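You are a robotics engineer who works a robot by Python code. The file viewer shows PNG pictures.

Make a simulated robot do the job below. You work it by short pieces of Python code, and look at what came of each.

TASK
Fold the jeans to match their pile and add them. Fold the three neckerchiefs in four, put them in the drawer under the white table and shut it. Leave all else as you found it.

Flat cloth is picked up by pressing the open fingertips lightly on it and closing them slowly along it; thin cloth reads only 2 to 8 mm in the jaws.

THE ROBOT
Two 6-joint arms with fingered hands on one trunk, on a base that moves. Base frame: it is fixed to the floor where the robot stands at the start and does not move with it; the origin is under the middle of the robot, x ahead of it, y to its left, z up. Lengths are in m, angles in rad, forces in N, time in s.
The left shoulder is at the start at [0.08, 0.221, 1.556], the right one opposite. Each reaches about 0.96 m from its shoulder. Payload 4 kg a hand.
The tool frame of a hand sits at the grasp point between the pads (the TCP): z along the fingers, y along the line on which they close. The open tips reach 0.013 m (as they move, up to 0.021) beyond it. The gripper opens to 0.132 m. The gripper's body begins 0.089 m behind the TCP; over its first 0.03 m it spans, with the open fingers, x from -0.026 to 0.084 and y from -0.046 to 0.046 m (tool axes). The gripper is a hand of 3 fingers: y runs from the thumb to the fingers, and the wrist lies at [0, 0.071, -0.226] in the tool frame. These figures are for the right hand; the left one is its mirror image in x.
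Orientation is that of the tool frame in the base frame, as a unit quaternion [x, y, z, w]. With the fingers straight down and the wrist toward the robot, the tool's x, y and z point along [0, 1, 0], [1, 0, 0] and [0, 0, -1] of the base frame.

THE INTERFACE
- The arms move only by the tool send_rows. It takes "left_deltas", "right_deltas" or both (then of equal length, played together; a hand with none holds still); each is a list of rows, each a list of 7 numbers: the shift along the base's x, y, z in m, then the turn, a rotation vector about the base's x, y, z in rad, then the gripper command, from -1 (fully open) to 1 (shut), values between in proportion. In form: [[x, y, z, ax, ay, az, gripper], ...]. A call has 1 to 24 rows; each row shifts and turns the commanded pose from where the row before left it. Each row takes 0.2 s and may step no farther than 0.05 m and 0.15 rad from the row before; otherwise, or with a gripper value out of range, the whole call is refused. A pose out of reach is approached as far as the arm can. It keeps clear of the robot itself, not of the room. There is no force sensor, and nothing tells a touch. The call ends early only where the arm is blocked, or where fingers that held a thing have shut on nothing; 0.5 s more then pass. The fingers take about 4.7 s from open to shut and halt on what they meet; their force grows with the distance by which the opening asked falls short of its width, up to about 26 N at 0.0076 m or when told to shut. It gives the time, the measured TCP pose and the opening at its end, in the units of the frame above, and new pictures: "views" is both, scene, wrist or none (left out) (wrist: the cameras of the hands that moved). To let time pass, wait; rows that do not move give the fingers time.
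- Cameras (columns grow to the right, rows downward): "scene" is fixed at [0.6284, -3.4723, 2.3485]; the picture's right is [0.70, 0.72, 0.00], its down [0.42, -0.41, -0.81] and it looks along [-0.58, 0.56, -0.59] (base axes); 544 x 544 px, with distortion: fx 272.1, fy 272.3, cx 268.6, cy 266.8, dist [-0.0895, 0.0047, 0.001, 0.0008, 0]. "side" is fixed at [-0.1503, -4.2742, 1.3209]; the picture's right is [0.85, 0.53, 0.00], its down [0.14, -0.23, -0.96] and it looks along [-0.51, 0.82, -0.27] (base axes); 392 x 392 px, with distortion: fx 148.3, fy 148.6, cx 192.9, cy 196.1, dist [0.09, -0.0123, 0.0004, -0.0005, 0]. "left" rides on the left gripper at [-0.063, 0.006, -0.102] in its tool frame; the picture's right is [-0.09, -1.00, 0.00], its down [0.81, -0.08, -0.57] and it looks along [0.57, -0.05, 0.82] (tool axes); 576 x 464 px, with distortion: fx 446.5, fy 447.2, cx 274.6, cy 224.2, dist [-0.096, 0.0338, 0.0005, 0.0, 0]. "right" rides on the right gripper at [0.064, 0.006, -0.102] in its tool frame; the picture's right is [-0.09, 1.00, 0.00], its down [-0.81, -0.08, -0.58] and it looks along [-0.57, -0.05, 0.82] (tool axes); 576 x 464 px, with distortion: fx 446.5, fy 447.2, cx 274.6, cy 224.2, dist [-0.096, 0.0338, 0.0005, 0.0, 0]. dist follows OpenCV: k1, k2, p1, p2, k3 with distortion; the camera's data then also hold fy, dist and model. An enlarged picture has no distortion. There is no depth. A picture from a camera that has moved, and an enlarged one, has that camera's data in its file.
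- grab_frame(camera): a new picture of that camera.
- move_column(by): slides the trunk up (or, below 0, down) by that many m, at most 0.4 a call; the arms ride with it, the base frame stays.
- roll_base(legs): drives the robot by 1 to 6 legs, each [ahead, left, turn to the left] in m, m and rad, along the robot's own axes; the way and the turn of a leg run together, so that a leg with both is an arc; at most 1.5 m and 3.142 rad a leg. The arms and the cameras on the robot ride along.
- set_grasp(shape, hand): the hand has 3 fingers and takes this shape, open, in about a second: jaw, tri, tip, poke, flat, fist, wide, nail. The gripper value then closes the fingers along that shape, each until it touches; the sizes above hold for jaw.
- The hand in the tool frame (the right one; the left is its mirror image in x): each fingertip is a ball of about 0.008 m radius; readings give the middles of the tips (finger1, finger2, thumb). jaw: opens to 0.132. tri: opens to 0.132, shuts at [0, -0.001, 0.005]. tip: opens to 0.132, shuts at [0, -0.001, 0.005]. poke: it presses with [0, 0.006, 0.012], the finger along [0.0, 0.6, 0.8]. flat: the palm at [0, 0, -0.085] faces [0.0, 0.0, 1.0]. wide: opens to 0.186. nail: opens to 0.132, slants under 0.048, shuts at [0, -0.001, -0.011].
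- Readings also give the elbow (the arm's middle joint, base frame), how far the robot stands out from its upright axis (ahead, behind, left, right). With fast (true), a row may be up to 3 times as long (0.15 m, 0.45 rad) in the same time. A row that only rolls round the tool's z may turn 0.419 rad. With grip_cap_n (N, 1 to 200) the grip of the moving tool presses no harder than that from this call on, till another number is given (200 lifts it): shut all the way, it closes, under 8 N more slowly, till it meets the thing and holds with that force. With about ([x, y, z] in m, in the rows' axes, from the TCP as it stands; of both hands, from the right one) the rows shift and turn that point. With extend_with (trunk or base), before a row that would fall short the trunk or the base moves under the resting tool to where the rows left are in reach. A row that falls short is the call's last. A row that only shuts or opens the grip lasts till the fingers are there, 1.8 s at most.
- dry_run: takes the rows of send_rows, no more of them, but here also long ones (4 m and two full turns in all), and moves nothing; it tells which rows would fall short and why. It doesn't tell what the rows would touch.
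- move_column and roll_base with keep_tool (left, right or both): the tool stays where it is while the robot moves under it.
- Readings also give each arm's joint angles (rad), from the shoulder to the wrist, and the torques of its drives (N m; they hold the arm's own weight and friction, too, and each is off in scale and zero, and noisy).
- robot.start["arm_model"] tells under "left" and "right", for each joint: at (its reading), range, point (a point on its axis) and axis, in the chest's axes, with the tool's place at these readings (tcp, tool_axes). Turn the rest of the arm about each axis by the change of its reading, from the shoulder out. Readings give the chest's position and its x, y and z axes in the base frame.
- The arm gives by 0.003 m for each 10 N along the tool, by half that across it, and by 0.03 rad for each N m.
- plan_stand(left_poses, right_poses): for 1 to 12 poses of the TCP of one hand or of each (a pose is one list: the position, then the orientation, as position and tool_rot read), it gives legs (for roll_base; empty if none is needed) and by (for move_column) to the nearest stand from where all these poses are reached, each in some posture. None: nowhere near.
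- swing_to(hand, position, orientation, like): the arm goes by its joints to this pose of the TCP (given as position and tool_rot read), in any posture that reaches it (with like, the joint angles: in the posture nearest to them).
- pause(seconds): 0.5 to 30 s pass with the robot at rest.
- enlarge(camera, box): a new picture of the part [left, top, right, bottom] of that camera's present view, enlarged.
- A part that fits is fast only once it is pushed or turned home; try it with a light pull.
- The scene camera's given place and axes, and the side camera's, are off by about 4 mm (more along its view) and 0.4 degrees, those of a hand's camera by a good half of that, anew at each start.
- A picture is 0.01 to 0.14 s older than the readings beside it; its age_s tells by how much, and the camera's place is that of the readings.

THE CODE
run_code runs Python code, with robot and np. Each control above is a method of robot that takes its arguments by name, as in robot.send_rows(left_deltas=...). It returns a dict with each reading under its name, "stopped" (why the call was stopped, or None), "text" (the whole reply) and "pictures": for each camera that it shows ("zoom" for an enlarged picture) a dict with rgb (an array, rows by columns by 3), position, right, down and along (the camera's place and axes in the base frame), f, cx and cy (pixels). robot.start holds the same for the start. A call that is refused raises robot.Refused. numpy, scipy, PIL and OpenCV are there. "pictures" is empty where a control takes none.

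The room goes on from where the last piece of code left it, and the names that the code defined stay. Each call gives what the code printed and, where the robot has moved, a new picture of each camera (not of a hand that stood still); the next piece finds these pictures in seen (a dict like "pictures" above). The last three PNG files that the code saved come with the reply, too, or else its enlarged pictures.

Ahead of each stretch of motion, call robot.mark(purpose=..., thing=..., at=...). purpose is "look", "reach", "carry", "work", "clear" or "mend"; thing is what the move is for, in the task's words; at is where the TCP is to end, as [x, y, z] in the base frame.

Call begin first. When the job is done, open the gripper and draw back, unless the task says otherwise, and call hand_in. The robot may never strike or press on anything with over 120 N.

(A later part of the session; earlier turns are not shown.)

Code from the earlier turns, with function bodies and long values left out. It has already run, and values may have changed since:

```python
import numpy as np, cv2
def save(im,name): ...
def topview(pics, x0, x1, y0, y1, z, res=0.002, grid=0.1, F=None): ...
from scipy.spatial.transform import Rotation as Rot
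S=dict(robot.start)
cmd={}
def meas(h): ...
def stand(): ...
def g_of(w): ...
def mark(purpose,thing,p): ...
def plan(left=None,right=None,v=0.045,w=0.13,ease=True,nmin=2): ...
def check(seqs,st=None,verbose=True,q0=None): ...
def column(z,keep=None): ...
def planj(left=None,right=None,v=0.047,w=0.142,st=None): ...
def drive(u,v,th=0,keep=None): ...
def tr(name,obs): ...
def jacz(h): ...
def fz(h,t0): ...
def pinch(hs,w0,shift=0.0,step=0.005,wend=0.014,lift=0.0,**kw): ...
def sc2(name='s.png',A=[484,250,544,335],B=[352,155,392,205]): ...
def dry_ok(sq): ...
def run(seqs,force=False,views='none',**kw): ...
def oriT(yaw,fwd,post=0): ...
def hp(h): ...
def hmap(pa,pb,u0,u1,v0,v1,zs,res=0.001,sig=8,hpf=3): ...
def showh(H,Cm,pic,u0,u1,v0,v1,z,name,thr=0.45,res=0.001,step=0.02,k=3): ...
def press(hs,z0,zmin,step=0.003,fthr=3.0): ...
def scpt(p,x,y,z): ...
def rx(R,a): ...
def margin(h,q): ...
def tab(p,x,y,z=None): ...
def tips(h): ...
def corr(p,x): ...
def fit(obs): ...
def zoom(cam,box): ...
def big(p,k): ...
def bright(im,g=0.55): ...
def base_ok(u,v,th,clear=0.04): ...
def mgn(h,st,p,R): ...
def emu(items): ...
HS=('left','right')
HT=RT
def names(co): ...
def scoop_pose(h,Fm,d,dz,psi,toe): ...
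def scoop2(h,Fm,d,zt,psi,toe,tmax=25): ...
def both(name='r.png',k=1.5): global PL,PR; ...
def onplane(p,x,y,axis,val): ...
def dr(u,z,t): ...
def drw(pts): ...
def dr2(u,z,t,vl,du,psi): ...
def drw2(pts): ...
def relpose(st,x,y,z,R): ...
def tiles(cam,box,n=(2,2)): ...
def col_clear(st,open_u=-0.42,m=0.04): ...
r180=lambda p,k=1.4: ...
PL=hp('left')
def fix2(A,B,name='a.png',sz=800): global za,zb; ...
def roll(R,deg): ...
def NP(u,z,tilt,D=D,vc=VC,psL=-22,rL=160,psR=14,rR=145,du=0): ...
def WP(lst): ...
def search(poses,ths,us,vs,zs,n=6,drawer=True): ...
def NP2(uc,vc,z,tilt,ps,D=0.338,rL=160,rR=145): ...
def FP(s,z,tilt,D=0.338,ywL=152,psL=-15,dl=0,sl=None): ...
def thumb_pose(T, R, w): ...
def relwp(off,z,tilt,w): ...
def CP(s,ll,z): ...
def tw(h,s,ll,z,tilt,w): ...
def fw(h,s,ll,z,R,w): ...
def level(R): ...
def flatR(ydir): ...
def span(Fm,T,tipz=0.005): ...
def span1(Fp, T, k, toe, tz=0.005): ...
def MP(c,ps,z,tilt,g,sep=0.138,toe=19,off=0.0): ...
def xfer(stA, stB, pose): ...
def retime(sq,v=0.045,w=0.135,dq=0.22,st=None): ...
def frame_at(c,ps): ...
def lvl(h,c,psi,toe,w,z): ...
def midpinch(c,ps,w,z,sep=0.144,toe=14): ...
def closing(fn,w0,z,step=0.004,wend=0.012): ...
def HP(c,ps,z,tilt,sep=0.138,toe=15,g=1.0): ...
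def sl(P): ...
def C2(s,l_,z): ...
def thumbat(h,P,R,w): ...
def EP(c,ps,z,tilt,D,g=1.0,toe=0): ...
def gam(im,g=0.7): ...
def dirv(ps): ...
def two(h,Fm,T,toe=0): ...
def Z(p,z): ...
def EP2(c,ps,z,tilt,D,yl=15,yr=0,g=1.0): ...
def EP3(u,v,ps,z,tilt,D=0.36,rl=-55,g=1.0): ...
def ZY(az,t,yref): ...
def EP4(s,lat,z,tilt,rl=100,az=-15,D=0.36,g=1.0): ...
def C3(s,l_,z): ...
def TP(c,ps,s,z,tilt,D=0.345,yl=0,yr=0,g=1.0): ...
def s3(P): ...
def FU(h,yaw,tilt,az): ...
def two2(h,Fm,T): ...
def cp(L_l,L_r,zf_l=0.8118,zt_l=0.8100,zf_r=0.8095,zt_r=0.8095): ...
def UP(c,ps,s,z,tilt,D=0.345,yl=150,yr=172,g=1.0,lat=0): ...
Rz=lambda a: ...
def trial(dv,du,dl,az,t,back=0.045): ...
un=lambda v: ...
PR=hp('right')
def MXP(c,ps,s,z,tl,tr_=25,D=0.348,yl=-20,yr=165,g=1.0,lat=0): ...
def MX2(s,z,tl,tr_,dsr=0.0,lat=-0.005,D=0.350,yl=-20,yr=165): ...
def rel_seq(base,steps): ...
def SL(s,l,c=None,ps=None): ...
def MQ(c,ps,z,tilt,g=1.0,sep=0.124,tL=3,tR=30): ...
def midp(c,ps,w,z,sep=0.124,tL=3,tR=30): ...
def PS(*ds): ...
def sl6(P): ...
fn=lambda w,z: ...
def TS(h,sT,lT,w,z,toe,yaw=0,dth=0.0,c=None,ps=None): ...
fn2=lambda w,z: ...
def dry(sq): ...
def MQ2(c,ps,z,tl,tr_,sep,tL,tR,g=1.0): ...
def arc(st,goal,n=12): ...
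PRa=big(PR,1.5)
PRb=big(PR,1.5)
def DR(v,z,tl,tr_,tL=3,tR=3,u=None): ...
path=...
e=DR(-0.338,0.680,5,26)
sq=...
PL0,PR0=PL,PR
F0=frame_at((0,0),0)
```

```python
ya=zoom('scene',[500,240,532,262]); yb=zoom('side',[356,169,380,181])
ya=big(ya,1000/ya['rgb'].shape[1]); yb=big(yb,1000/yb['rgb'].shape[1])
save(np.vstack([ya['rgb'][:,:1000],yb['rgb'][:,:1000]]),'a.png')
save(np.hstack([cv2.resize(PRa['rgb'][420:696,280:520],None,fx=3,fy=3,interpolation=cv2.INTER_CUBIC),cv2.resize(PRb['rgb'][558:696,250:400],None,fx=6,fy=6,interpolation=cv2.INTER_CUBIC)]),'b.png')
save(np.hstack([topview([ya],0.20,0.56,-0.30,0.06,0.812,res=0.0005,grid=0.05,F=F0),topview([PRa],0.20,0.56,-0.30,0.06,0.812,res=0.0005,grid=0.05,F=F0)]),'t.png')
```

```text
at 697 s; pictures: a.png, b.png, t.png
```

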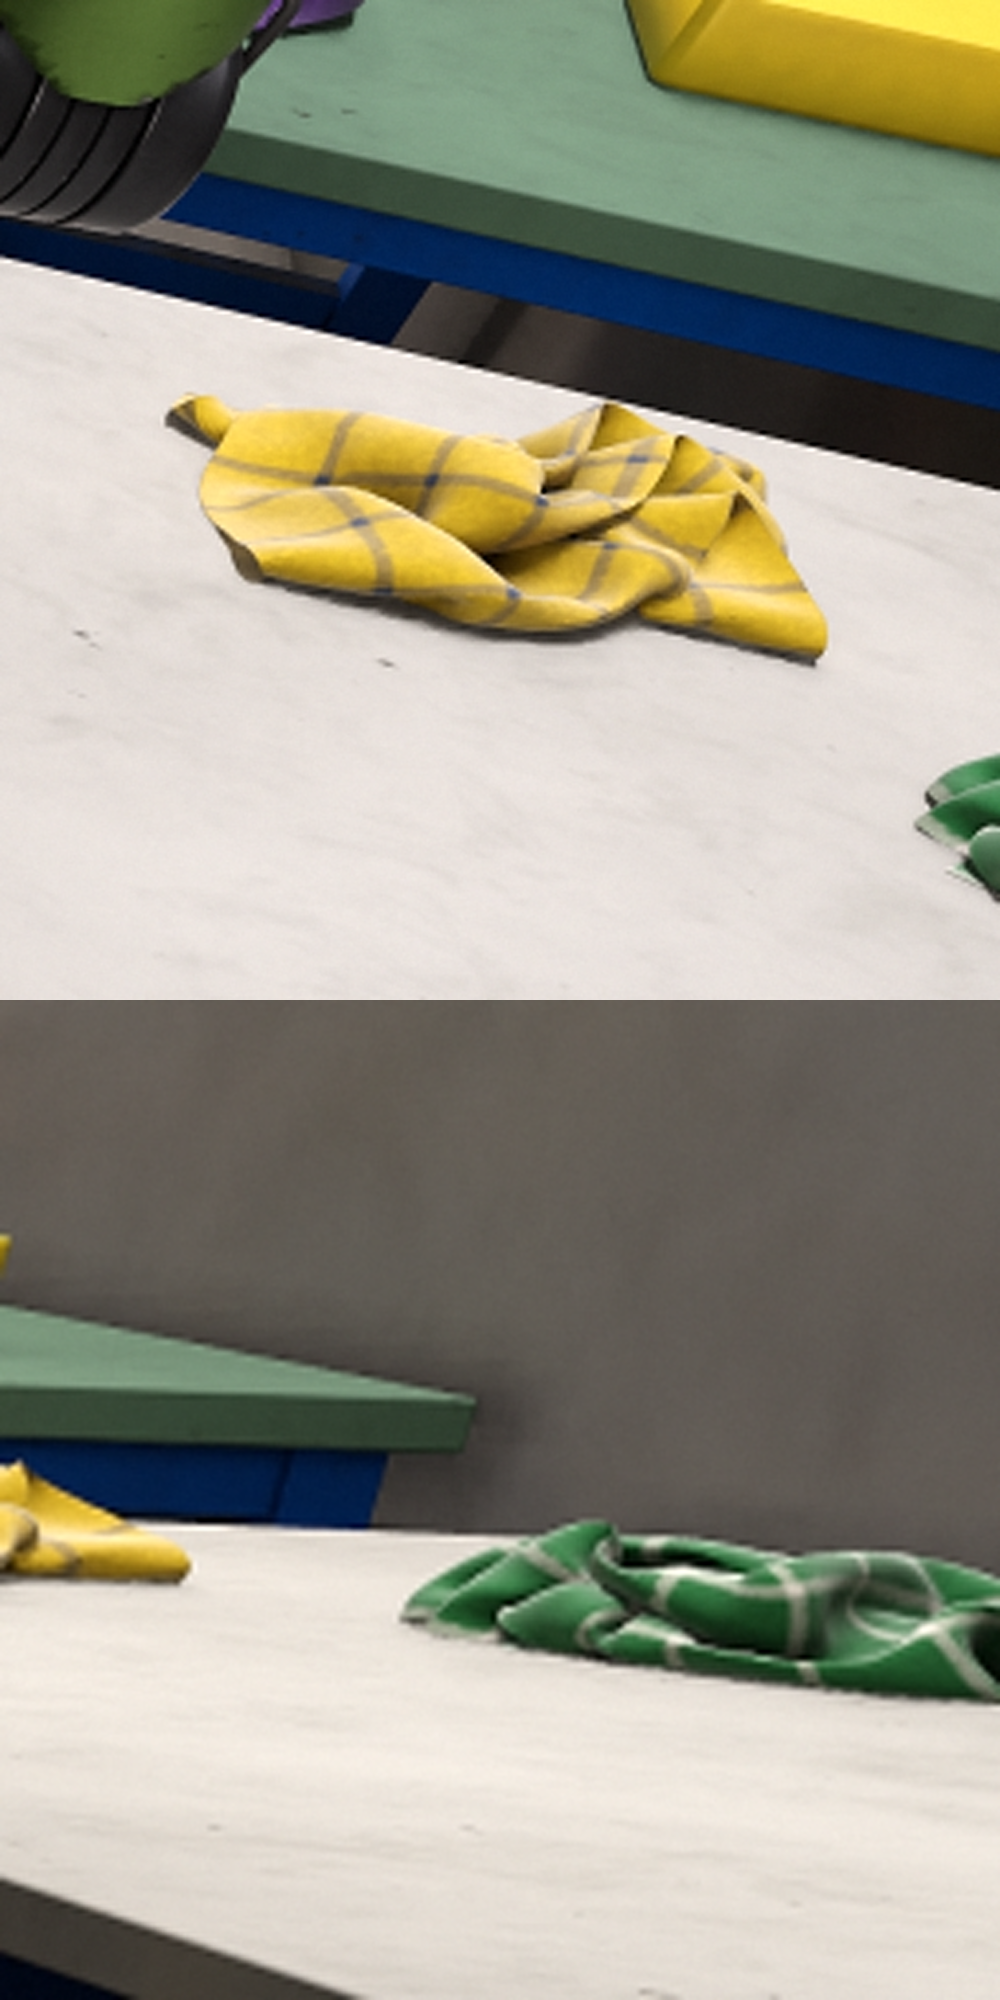

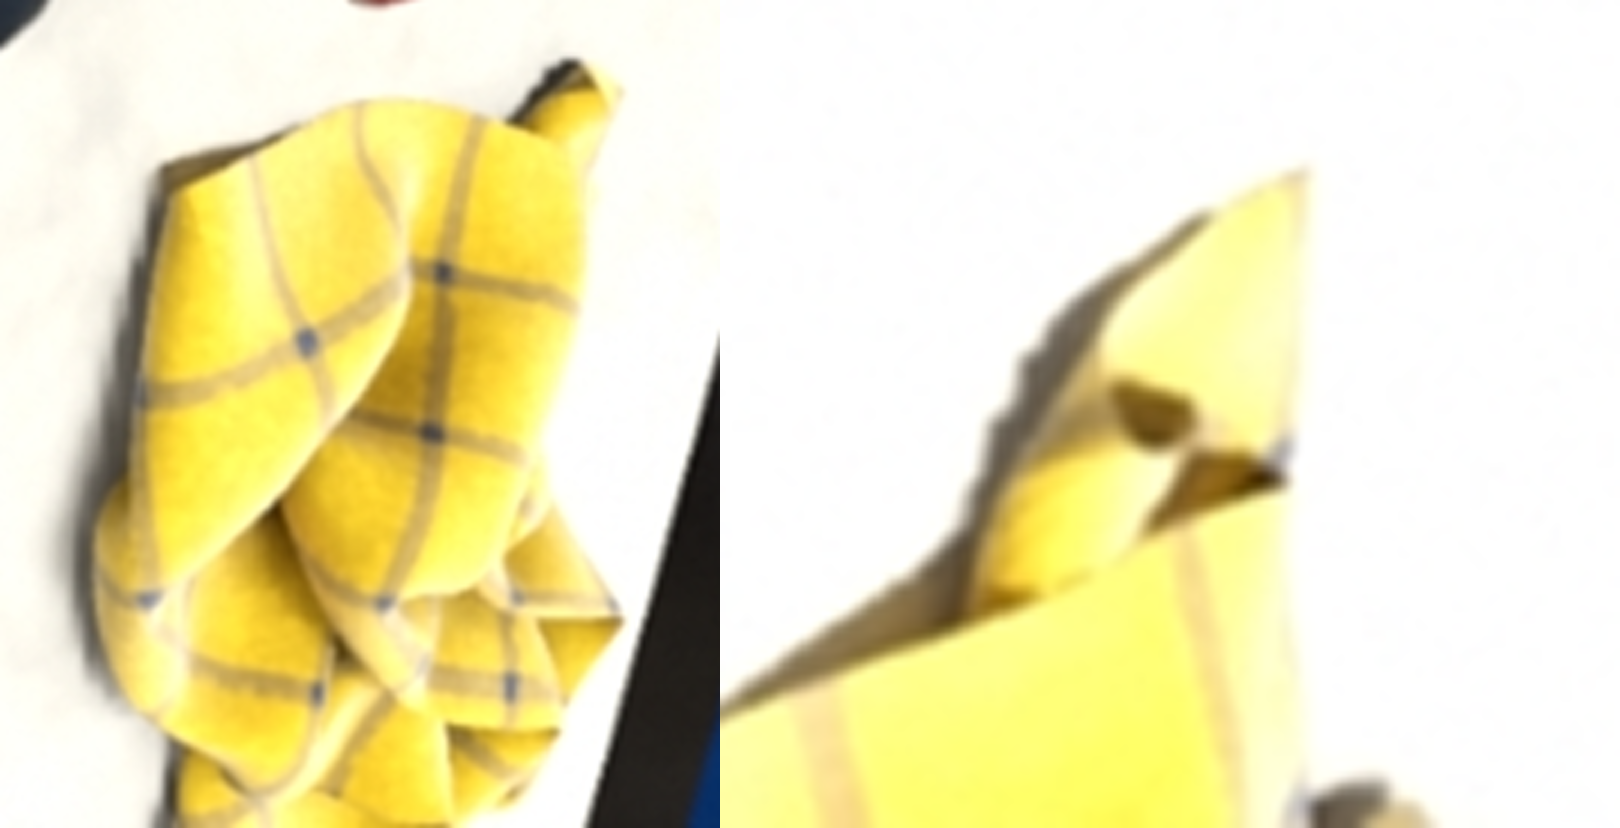

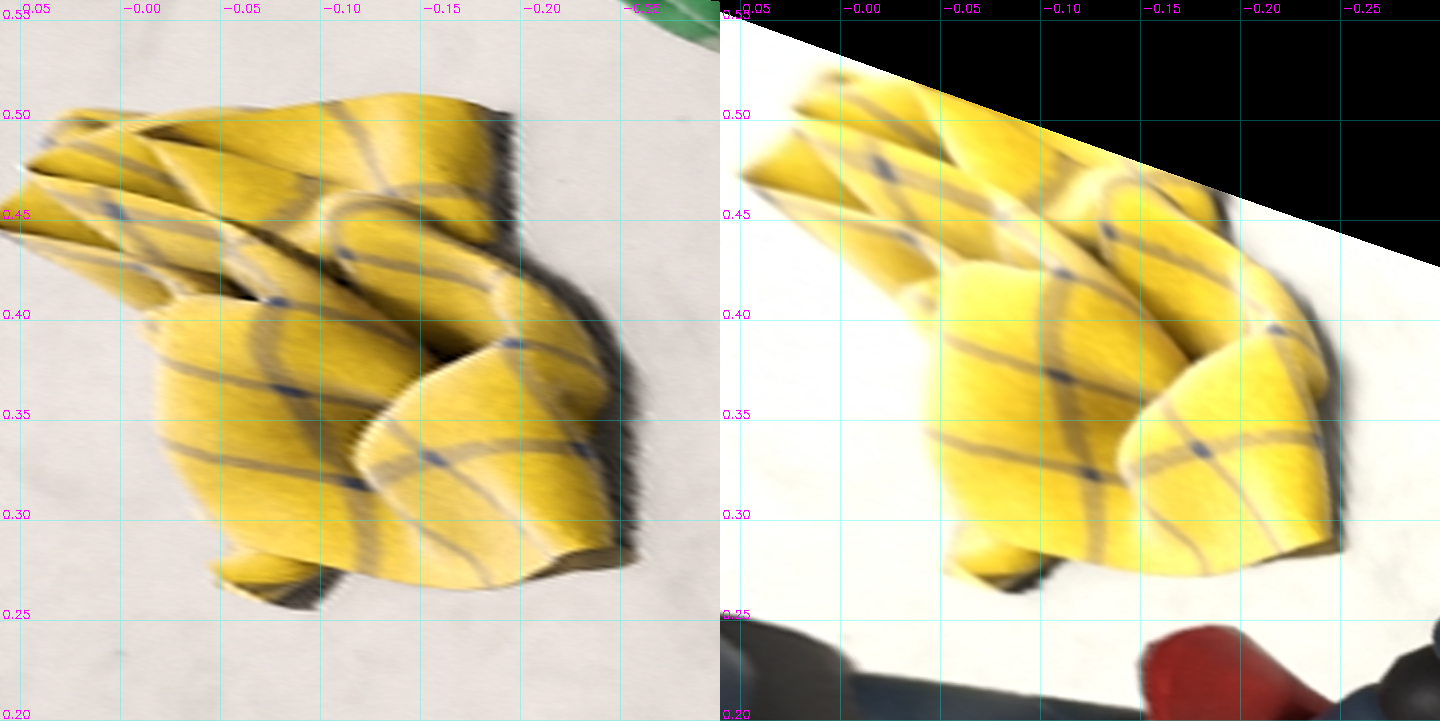

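```python
yb=zoom('side',[343,172,357,182]); yb=big(yb,1000/yb['rgb'].shape[1])
yc=zoom('scene',[503,245,513,253]); yc=big(yc,1000/yc['rgb'].shape[1])
save(np.hstack([yc['rgb'][:900,:900],yb['rgb'][:900,:900]]),'a.png')
tr('corner',[(PRb,348,586.3),(PRa,487,450),(ya,190,395)])
tr('corner',[(PRb,348,586.3),(PRa,487,450)])
tr('corner',[(PRb,348,586.3),(PRa,475,440.5)])
for z in (0.805,0.815,0.825): print(z,'corner',tab(PRb,348,586.3,z).round(3),'dot',tab(PRb,343,635,z).round(3),'left bend',tab(PRb,314,612,z).round(3))
```

```text
corner [ 0.2746 -0.0348  0.8042] [0.0003, 0.0031, 0.0032]
corner [ 0.278  -0.033   0.8021] [0.0001, 0.0001]
corner [ 0.2754 -0.0355  0.7961] [0.007, 0.007]
0.805 corner [ 0.274 -0.035  0.805] dot [ 0.316 -0.049  0.805] left bend [ 0.269 -0.069  0.805]
0.815 corner [ 0.26  -0.042  0.815] dot [ 0.301 -0.056  0.815] left bend [ 0.256 -0.075  0.815]
0.825 corner [ 0.246 -0.049  0.825] dot [ 0.285 -0.063  0.825] left bend [ 0.242 -0.081  0.825]
at 697 s; pictures: a.png
```

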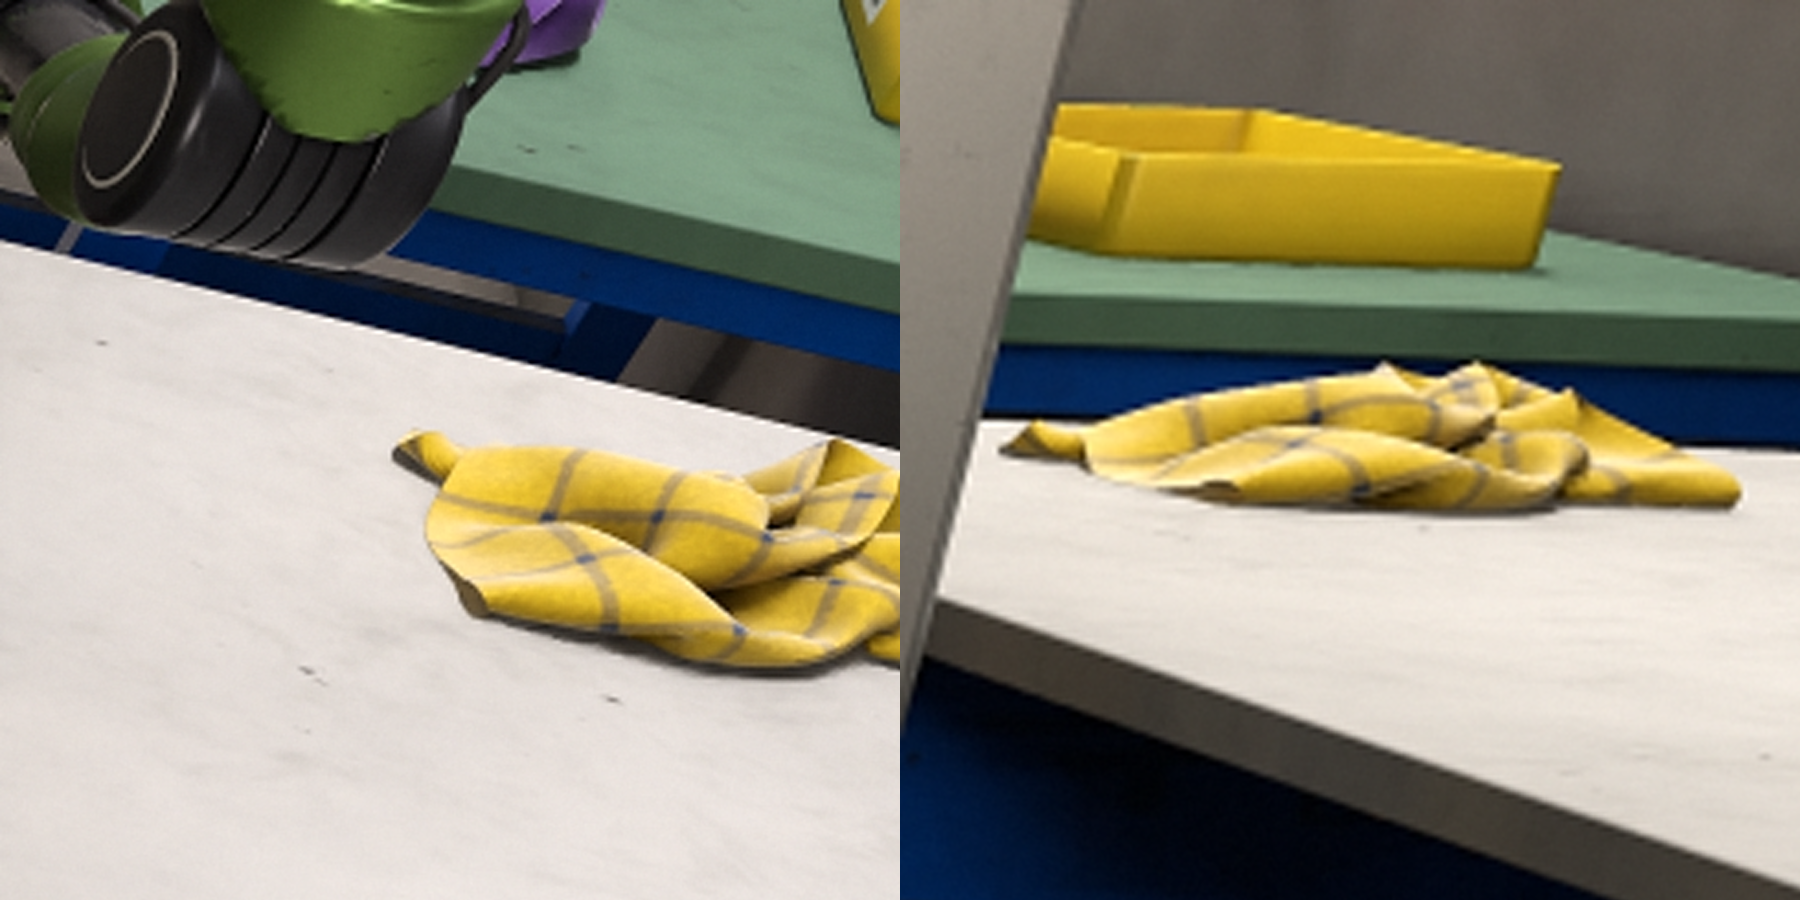

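```python
Y0=np.array([0.275,-0.05,0.815])
for nm,Rs in [('psi 100',[HT('left',100,3,0)]),('psi 70',[HT('left',70,3,0)]),('psi 30',[HT('left',30,3,0)]),('all',[HT('left',110,3,0),HT('left',40,3,0)])]:
    poses=[('left',Y0,R) for R in Rs]+[('left',Y0+[0,0,0.07],Rs[0]@Rot.from_euler('x',0).as_matrix())]
    print(nm); res=search(poses,[35,45,55,65,75],[-0.06,-0.09,-0.12],[-0.47,-0.51,-0.55,-0.59],[1.40,1.46,1.52],n=3)
```

```text
psi 100
(0.14, -0.06, -0.59, 45, 1.46, array([0.25, 0.14]))
(0.12, -0.12, -0.59, 45, 1.4, array([0.15, 0.12]))
(0.05, -0.09, -0.59, 45, 1.4, array([0.24, 0.05]))
psi 70
(-0.13, -0.09, -0.59, 45, 1.4, array([ 0.13, -0.13]))
(-0.21, -0.06, -0.59, 45, 1.4, array([ 0.01, -0.21]))
(-9.0, -0.06, -0.59, 45, 1.46, array([-9]))
psi 30
(-0.04, -0.06, -0.59, 45, 1.4, array([-0.04]))
(-0.05, -0.09, -0.59, 45, 1.4, array([-0.05]))
(-9.0, -0.06, -0.59, 45, 1.46, array([-9]))
all
(-0.04, -0.06, -0.59, 45, 1.4, array([ 0.24, -0.04]))
(-0.04, -0.09, -0.59, 55, 1.4, array([-0.04]))
(-0.05, -0.09, -0.59, 45, 1.4, array([ 0.31, -0.05]))
at 697 s; pictures: none, as the robot has not moved
```

```python
sts=[(-0.07,-0.585,45,1.44),(-0.07,-0.585,45,1.50),(-0.08,-0.56,55,1.44),(-0.06,-0.61,35,1.44),(-0.32,-0.28,0,1.42)]
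for s in sts:
    stx=(s[0],s[1],np.radians(s[2]),s[3]); print(s,base_ok(*stx[:3]),col_clear(stx,-0.35,0.03))
    for psi in (20,50,80,105,125,145):
        print('  psi',psi,[(t,toe,round(float(mgn('left',stx,Y0,HT('left',psi,t,toe))[0]),2)) for t,toe in [(3,0),(15,0),(3,15),(3,-15),(3,30)]])
```

```text
(-0.07, -0.585, 45, 1.44) True True
  psi 20 [(3, 0, -9.0), (15, 0, 0.16), (3, 15, -9.0), (3, -15, 0.04), (3, 30, -9.0)]
  psi 50 [(3, 0, -9.0), (15, 0, 0.16), (3, 15, -0.02), (3, -15, -9.0), (3, 30, -9.0)]
  psi 80 [(3, 0, 0.17), (15, 0, 0.26), (3, 15, 0.22), (3, -15, -9.0), (3, 30, 0.26)]
  psi 105 [(3, 0, 0.35), (15, 0, 0.4), (3, 15, 0.4), (3, -15, -9.0), (3, 30, 0.51)]
  psi 125 [(3, 0, 0.49), (15, 0, 0.53), (3, 15, 0.6), (3, -15, -9.0), (3, 30, 0.67)]
  psi 145 [(3, 0, 0.66), (15, 0, 0.62), (3, 15, 0.76), (3, -15, 0.14), (3, 30, 0.62)]
(-0.07, -0.585, 45, 1.5) True True
  psi 20 [(3, 0, -9.0), (15, 0, 0.09), (3, 15, -9.0), (3, -15, -9.0), (3, 30, -9.0)]
  psi 50 [(3, 0, -9.0), (15, 0, 0.09), (3, 15, -9.0), (3, -15, -9.0), (3, 30, -9.0)]
  psi 80 [(3, 0, -9.0), (15, 0, 0.13), (3, 15, -9.0), (3, -15, -9.0), (3, 30, 0.05)]
  psi 105 [(3, 0, -9.0), (15, 0, 0.19), (3, 15, 0.38), (3, -15, -9.0), (3, 30, 0.54)]
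  psi 125 [(3, 0, 0.09), (15, 0, 0.23), (3, 15, 0.56), (3, -15, -9.0), (3, 30, 0.71)]
  psi 145 [(3, 0, 0.34), (15, 0, 0.27), (3, 15, 0.66), (3, -15, -9.0), (3, 30, 0.67)]
(-0.08, -0.56, 55, 1.44) True True
  psi 20 [(3, 0, -9.0), (15, 0, 0.22), (3, 15, -9.0), (3, -15, -9.0), (3, 30, -9.0)]
  psi 50 [(3, 0, -9.0), (15, 0, 0.23), (3, 15, -9.0), (3, -15, -9.0), (3, 30, -9.0)]
  psi 80 [(3, 0, -9.0), (15, 0, 0.26), (3, 15, 0.17), (3, -15, -9.0), (3, 30, 0.34)]
  psi 105 [(3, 0, -9.0), (15, 0, 0.3), (3, 15, 0.49), (3, -15, -9.0), (3, 30, 0.59)]
  psi 125 [(3, 0, 0.27), (15, 0, 0.34), (3, 15, 0.67), (3, -15, -9.0), (3, 30, 0.77)]
  psi 145 [(3, 0, 0.46), (15, 0, 0.37), (3, 15, 0.76), (3, -15, -9.0), (3, 30, 0.72)]
(-0.06, -0.61, 35, 1.44) True True
  psi 20 [(3, 0, 0.04), (15, 0, 0.1), (3, 15, 0.05), (3, -15, 0.04), (3, 30, -9.0)]
  psi 50 [(3, 0, 0.03), (15, 0, 0.08), (3, 15, 0.04), (3, -15, 0.08), (3, 30, 0.1)]
  psi 80 [(3, 0, 0.1), (15, 0, 0.17), (3, 15, 0.12), (3, -15, -9.0), (3, 30, 0.17)]
  psi 105 [(3, 0, 0.24), (15, 0, 0.31), (3, 15, 0.31), (3, -15, -0.01), (3, 30, 0.42)]
  psi 125 [(3, 0, 0.39), (15, 0, 0.44), (3, 15, 0.52), (3, -15, 0.23), (3, 30, 0.6)]
  psi 145 [(3, 0, 0.57), (15, 0, 0.58), (3, 15, 0.68), (3, -15, 0.42), (3, 30, 0.54)]
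(-0.32, -0.28, 0, 1.42) True True
  psi 20 [(3, 0, -0.05), (15, 0, 0.03), (3, 15, -0.04), (3, -15, -0.01), (3, 30, -0.01)]
  psi 50 [(3, 0, 0.07), (15, 0, 0.15), (3, 15, 0.12), (3, -15, 0.11), (3, 30, 0.19)]
  psi 80 [(3, 0, 0.28), (15, 0, 0.34), (3, 15, 0.41), (3, -15, 0.25), (3, 30, 0.56)]
  psi 105 [(3, 0, 0.51), (15, 0, 0.52), (3, 15, 0.67), (3, -15, 0.41), (3, 30, 0.53)]
  psi 125 [(3, 0, 0.7), (15, 0, 0.65), (3, 15, 0.64), (3, -15, 0.57), (3, 30, 0.52)]
  psi 145 [(3, 0, 0.65), (15, 0, 0.54), (3, 15, 0.62), (3, -15, 0.66), (3, 30, 0.53)]
at 697 s; pictures: none, as the robot has not moved
```

```python
st=stand(); stY=(-0.072,-0.587,np.radians(45),1.46)
hvL=(Y0+[0.025,0,0.085],HT('left',112,10,8),g_of(0.05))
print(mgn('left',stY,*hvL[:2])[0])
tL=xfer(stY,st,hvL)
pR,RR=relpose(st,0.45,-0.10,1.05,oriT(90,58,10)); tR=(pR,RR,g_of(0.05))
print(tL[0].round(3),pR.round(3),mgn('right',st,pR,RR))
print([(base_ok(*s,clear=0.03),col_clear(s,-0.36,0.03)) for s in arc(st,stY)])
sq=retime(planj(left=[tL],right=[tR])); check(sq); print(dry(sq))
for k in range(0,len(sq['left']),2): print(k,sq['left'][k][0].round(3),sq['right'][k][0].round(3))
```

```text
0.3316993352269526
[-0.217 -0.135  1.017] [-0.039 -0.364  1.05 ] (np.float64(0.10084105079808481), array([-0.753121  , -0.39915895,  1.93930432, -1.14830505, -1.36507403,
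       -0.44218949]))
[(True, True), (True, True), (True, True), (True, True), (True, True), (True, True), (True, True), (True, True), (True, True), (True, True), (True, True), (True, True)]
check left rows 14 margin 0.11 at row 0 joint 4 wrist 1.68 elbow z 1.21 dq 0.06 q_end [-0.12  0.47  1.17  0.54 -1.68  1.27]
check right rows 14 margin 0.10 at row 13 joint 1 wrist 1.37 elbow z 1.20 dq 0.10 q_end [-0.75 -0.4   1.94 -1.15 -1.37 -0.44]
[]
0 [-0.205 -0.348  0.886] [-0.051 -0.358  0.883]
2 [-0.202 -0.309  0.903] [-0.042 -0.359  0.895]
4 [-0.201 -0.272  0.921] [-0.035 -0.359  0.914]
6 [-0.202 -0.237  0.942] [-0.032 -0.359  0.938]
8 [-0.205 -0.204  0.963] [-0.031 -0.358  0.968]
10 [-0.21  -0.172  0.986] [-0.032 -0.36   1.002]
12 [-0.216 -0.143  1.011] [-0.037 -0.363  1.04 ]
at 697 s; pictures: scene, side
```

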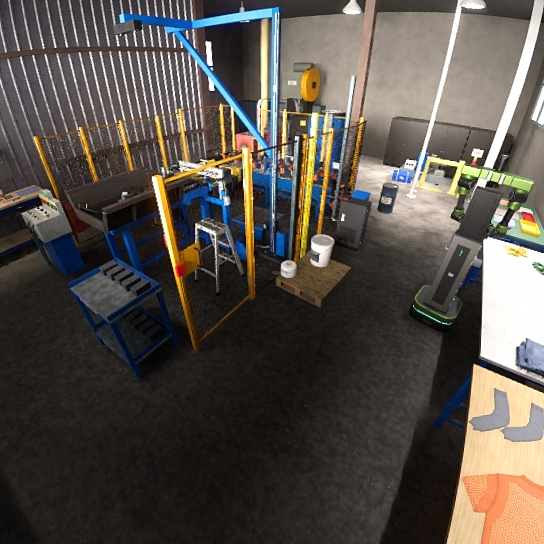

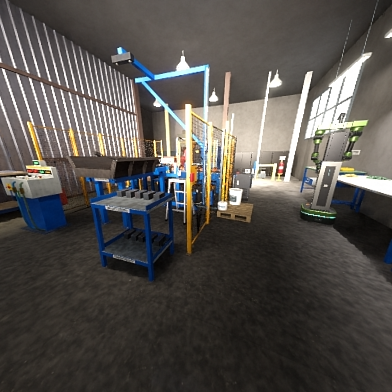

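```python
pR,RR=relpose(st,0.47,-0.03,1.05,oriT(90,58,10)); tR=(pR,RR,g_of(0.05))
sq=retime(planj(left=[tL],right=[tR])); check(sq); print(dry(sq))
mark('reach','yellow neckerchief',Y0)
r=run(sq)
r=drive(*stY[:3]); print(r.get('stopped'))
r=column(1.46); print(stand(),meas('left')[0].round(3),meas('right')[0].round(3))
both()
z1=zoom('scene',[440,220,500,280]); z2=zoom('side',[325,160,365,200]); z1=big(z1,800/z1['rgb'].shape[0]); z2=big(z2,800/z2['rgb'].shape[0])
save(np.hstack([z1['rgb'][:800],z2['rgb'][:800]]),'z.png')
```

```text
check left rows 14 margin 0.11 at row 0 joint 4 wrist 1.68 elbow z 1.21 dq 0.06 q_end [-0.12  0.47  1.17  0.54 -1.68  1.27]
check right rows 14 margin 0.27 at row 13 joint 1 wrist 1.50 elbow z 1.20 dq 0.10 q_end [-0.88 -0.23  1.81 -1.15 -1.5  -0.43]
[]
None
(np.float64(-0.07003460946515547), np.float64(-0.5874561715371311), np.float64(0.7907635372450538), 1.4602) [ 0.293 -0.045  0.901] [ 0.277 -0.271  0.934]
at 705 s; pictures: scene, right, left, side, r.png, z.png
```

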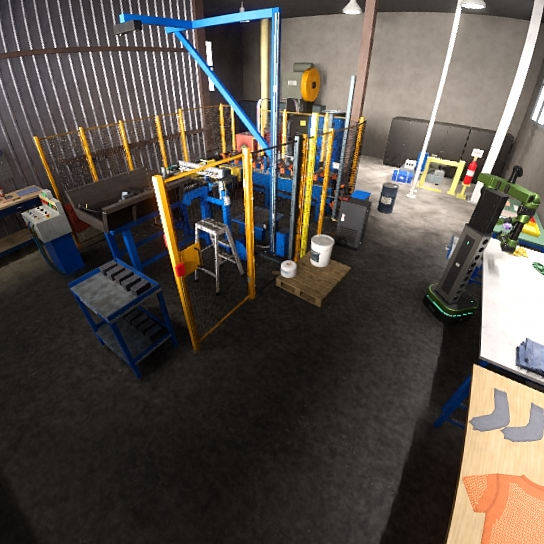

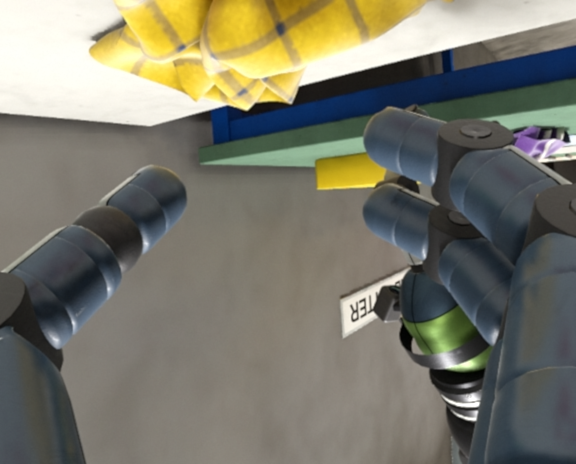

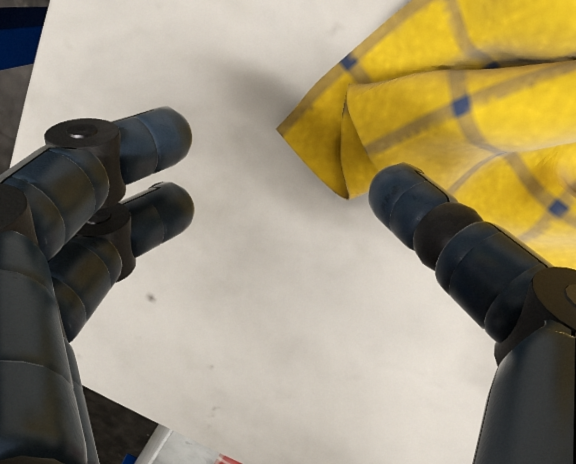

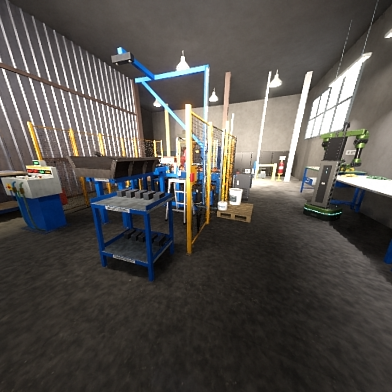

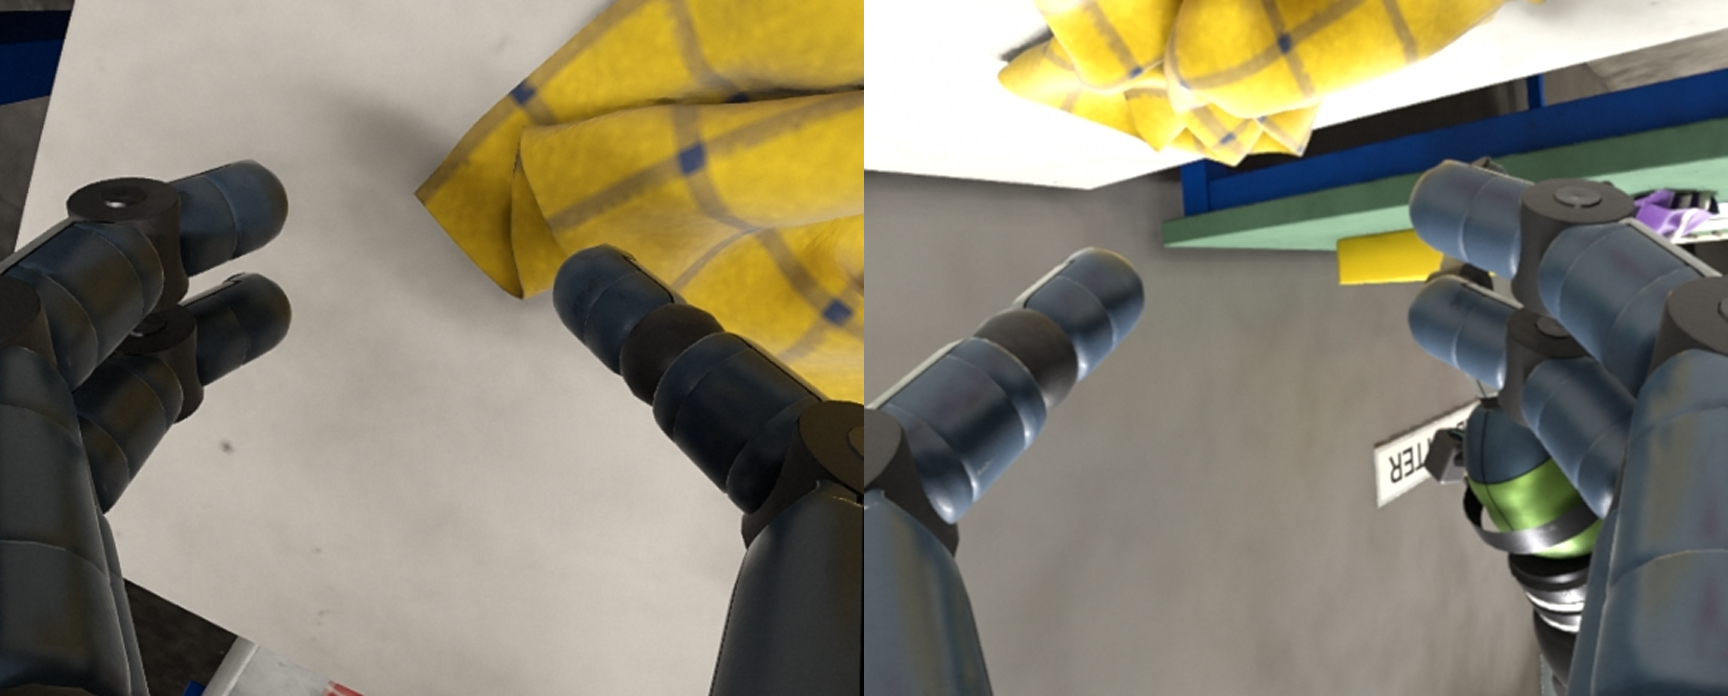

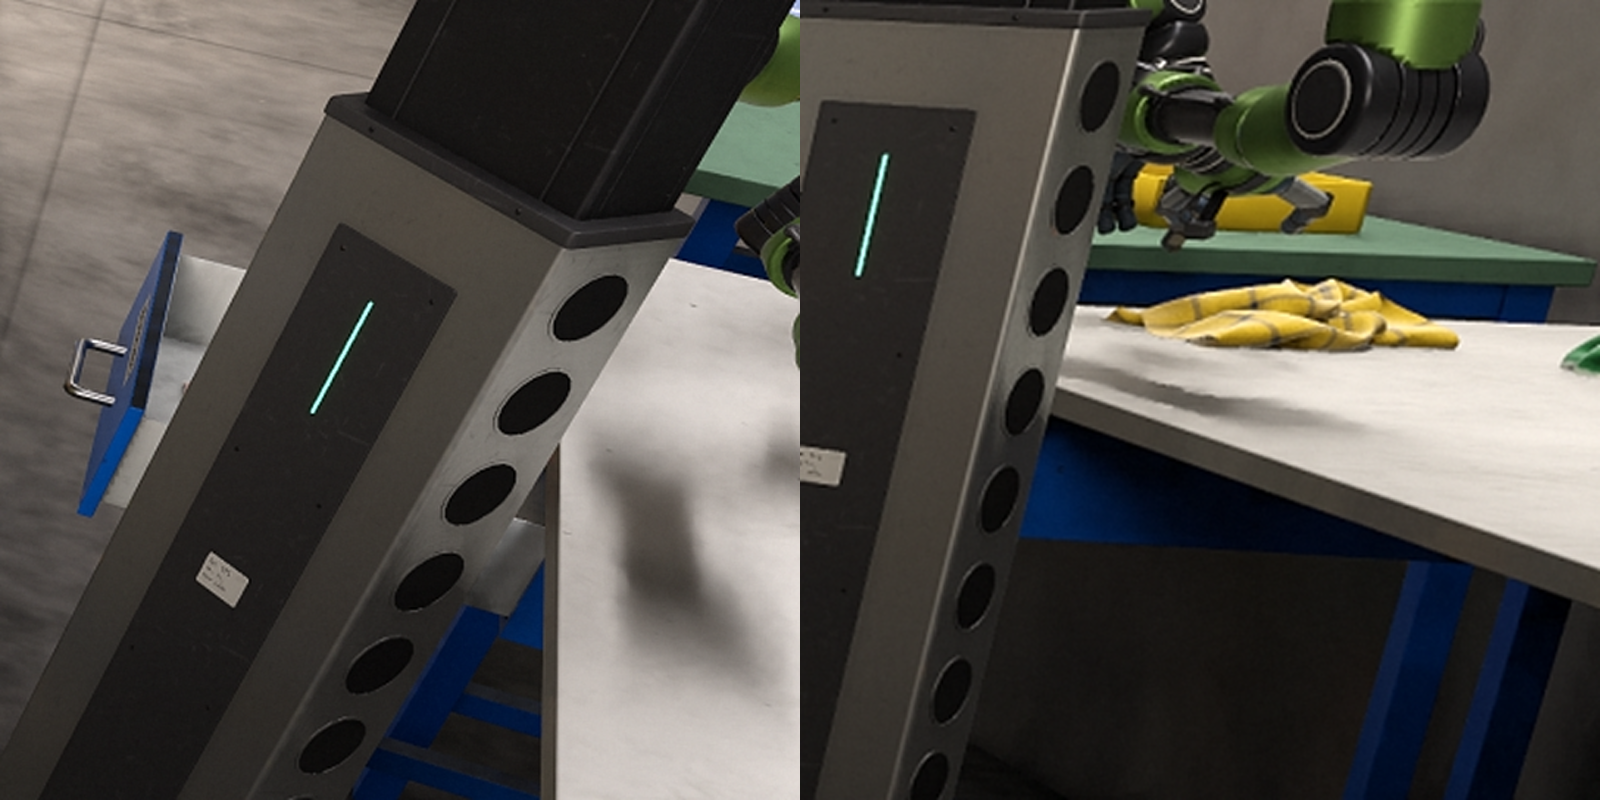

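```python
PLb=big(PL,1.5)
z3=zoom('left',[250,0,530,225]); z3=big(z3,2); save(gam(z3['rgb'],0.7) if False else np.clip((z3['rgb']/255.)**0.7*255,0,255).astype(np.uint8),'z3.png')
tr('corner',[(PLb,415,194),(PRb,348,586.3)]); tr('dot',[(PLb,522,94),(PRb,343,634)]); tr('bend',[(PLb,521,298),(PRb,314,612)])
tr('sheet corner',[(PLb,524,127),(PRb,344,639.5)])
im=topview([PL],0.22,0.38,-0.14,0.02,0.806,res=0.0002,grid=0.01,F=F0); save(np.clip((im/255.)**0.7*255,0,255).astype(np.uint8),'t.png')
```

```text
corner [ 0.2799 -0.0333  0.8009] [0.0011, 0.0011]
dot [ 0.3227 -0.0469  0.8002] [0.0011, 0.0011]
bend [ 0.2676 -0.0754  0.8081] [0.0055, 0.0055]
sheet corner [ 0.316  -0.0523  0.8086] [0.0006, 0.0006]
at 705 s; pictures: z3.png, t.png
```

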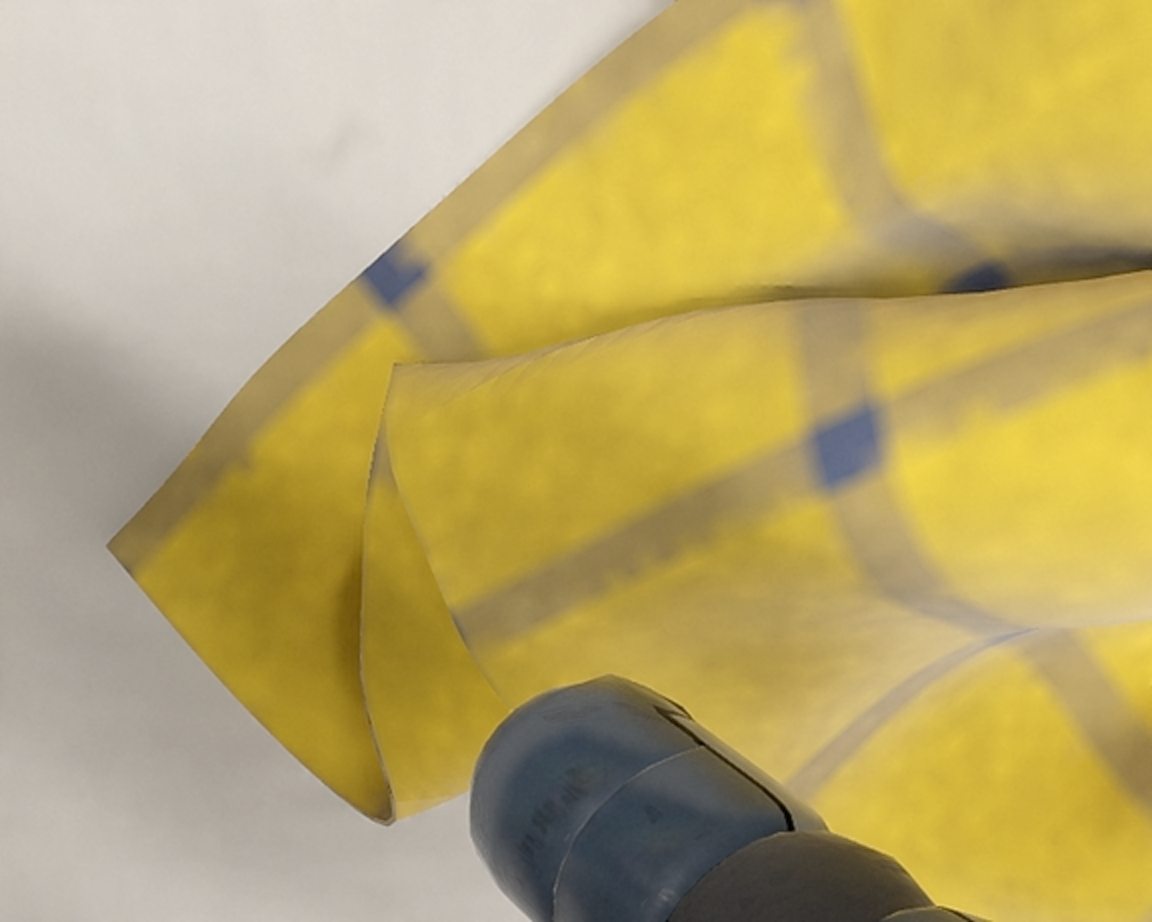

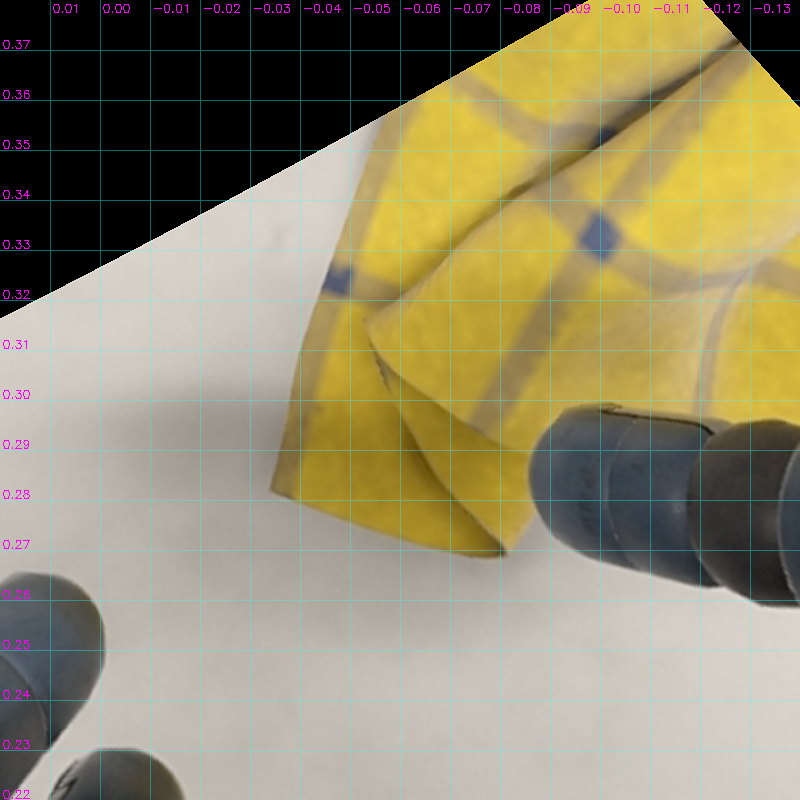

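```python
Rd=HT('left',108,8,3); w=0.05
def TH(x,y,z,R=None,w=0.05): 
    R=Rd if R is None else R
    return (thumb_pose([x,y,z],R,w),R,g_of(w))
sq=plan(left=[TH(0.289,-0.048,0.835),TH(0.2895,-0.0505,0.815),TH(0.2895,-0.051,0.8088)],v=[0.03,0.012,0.005])
sq['left']+=[TH(0.2895-0.0003*k,-0.051+0.007*k,0.8088) for k in range(0,7)]+[TH(0.2877,-0.009,0.813),TH(0.289,-0.012,0.825),TH(0.293,-0.022,0.84)]
check(sq); print(dry(sq))
mark('reach','yellow neckerchief',sq['left'][-4][0])
r=run(sq)
PL=hp('left'); im=topview([PL],0.22,0.38,-0.11,0.05,0.805,res=0.0002,grid=0.01,F=F0); save(np.hstack([np.clip((im/255.)**0.7*255,0,255).astype(np.uint8),cv2.resize(PL['rgb'],(993,800))]),'t.png')
yb=zoom('side',[343,172,357,182]); yb=big(yb,1000/yb['rgb'].shape[1]); save(yb['rgb'],'a.png')
```

```text
check left rows 17 margin -1.00 at row 12 joint 2 wrist 1.21 elbow z 1.15 dq 0.28 q_end [-0.02  1.08 -0.16  0.56 -1.21  0.81]
['left hand would fall short: row 13, 14 (row 13: the arm is stretched; short by 0.008 m and 0.0 rad; another posture of the arm rea']
check left rows 17 margin -1.00 at row 12 joint 2 wrist 1.21 elbow z 1.15 dq 0.28 q_end [-0.02  1.08 -0.16  0.56 -1.21  0.81]
Traceback (most recent call last):
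  File "code307", line 9, in <module>
    r=run(sq)
  File "code30", line 10, in run
    check(seqs); raise RuntimeError('path outside limits')
                 ^^^^^^^^^^^^^^^^^^^^^^^^^^^^^^^^^^^^^^^^^
RuntimeError: path outside limits
at 705 s; pictures: scene, side
```

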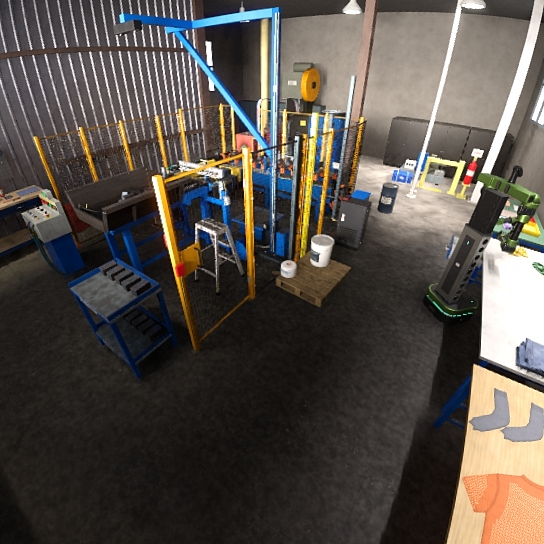

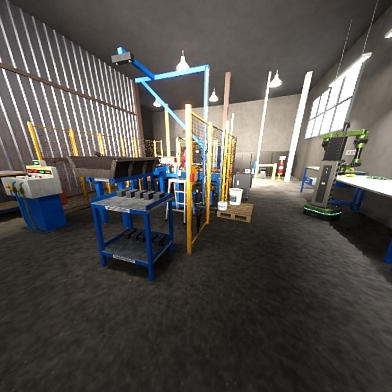

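```python
for psi,t,toe in [(112,11,20),(120,11,20),(125,12,25),(130,11,15)]:
    R=HT('left',psi,t,toe); print(psi,t,toe,[round(float(mgn('left',stand(),*TH(x,y,0.8088,R)[:2])[0]),2) for x,y in [(0.2895,-0.051),(0.282,-0.011)]])
Rd=HT('left',122,12,22)
sq=plan(left=[TH(0.289,-0.048,0.835),TH(0.2895,-0.0505,0.815),TH(0.2895,-0.051,0.8088)],v=[0.03,0.012,0.005])
sq['left']+=[TH(0.2895-0.001*k,-0.051+0.0068*k,0.8088) for k in range(0,7)]+[TH(0.2835,-0.010,0.813),TH(0.286,-0.014,0.825),TH(0.293,-0.028,0.84)]
check(sq); print(dry(sq))
```

```text
112 11 20 [0.61, 0.58]
120 11 20 [0.68, 0.65]
125 12 25 [0.76, 0.75]
130 11 15 [0.72, 0.64]
check left rows 17 margin 0.38 at row 0 joint 4 wrist 1.28 elbow z 1.11 dq 0.14 q_end [-0.02  0.34  1.19  0.57 -1.36  1.11]
[]
at 705 s; pictures: scene, side
```

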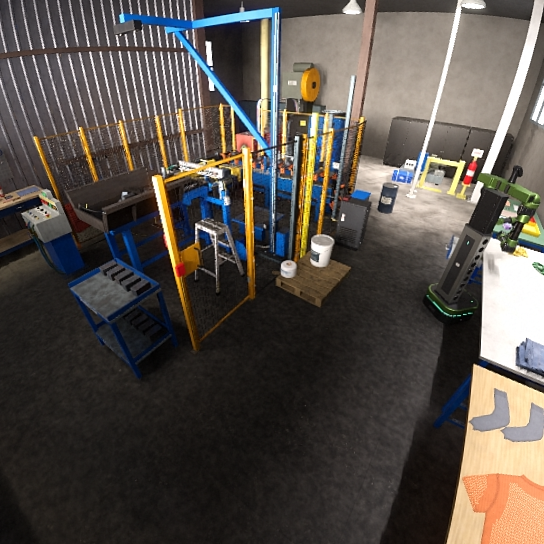

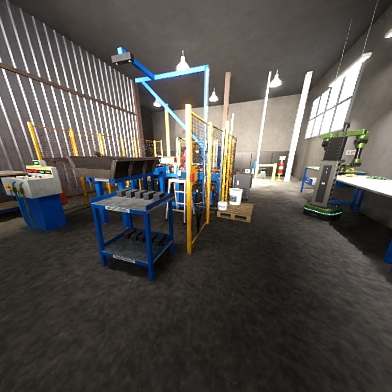

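```python
Rd=HT('left',118,11,14)
sq=plan(left=[TH(0.289,-0.048,0.835),TH(0.2895,-0.0505,0.815),TH(0.2895,-0.051,0.8088)],v=[0.03,0.012,0.005])
sq['left']+=[TH(0.2895-0.001*k,-0.051+0.0068*k,0.8088) for k in range(0,7)]+[TH(0.2835,-0.010,0.813),TH(0.286,-0.014,0.825),TH(0.297,-0.034,0.838)]
check(sq)
mark('reach','yellow neckerchief',sq['left'][-4][0])
r=run(sq)
def lookL(u0,v0,half=0.08,z=0.805,h='left',name='t.png'):
    global PL,PR
    P=hp(h)
    if h=='left': PL=P
    else: PR=P
    im=topview([P],u0-half,u0+half,v0-half,v0+half,z,res=half/400,grid=0.01,F=F0); save(np.hstack([np.clip((im/255.)**0.7*255,0,255).astype(np.uint8)[:800],cv2.resize(np.clip((P['rgb']/255.)**0.7*255,0,255).astype(np.uint8),(993,800))]),name)
lookL(0.30,-0.03)
yb=zoom('side',[343,172,357,182]); yb=big(yb,1000/yb['rgb'].shape[1]); save(yb['rgb'],'a.png')
```

```text
check left rows 17 margin 0.37 at row 0 joint 4 wrist 1.38 elbow z 1.13 dq 0.09 q_end [-0.04  0.45  1.05  0.55 -1.46  1.14]
at 710 s; pictures: scene, left, side, t.png, a.png
```

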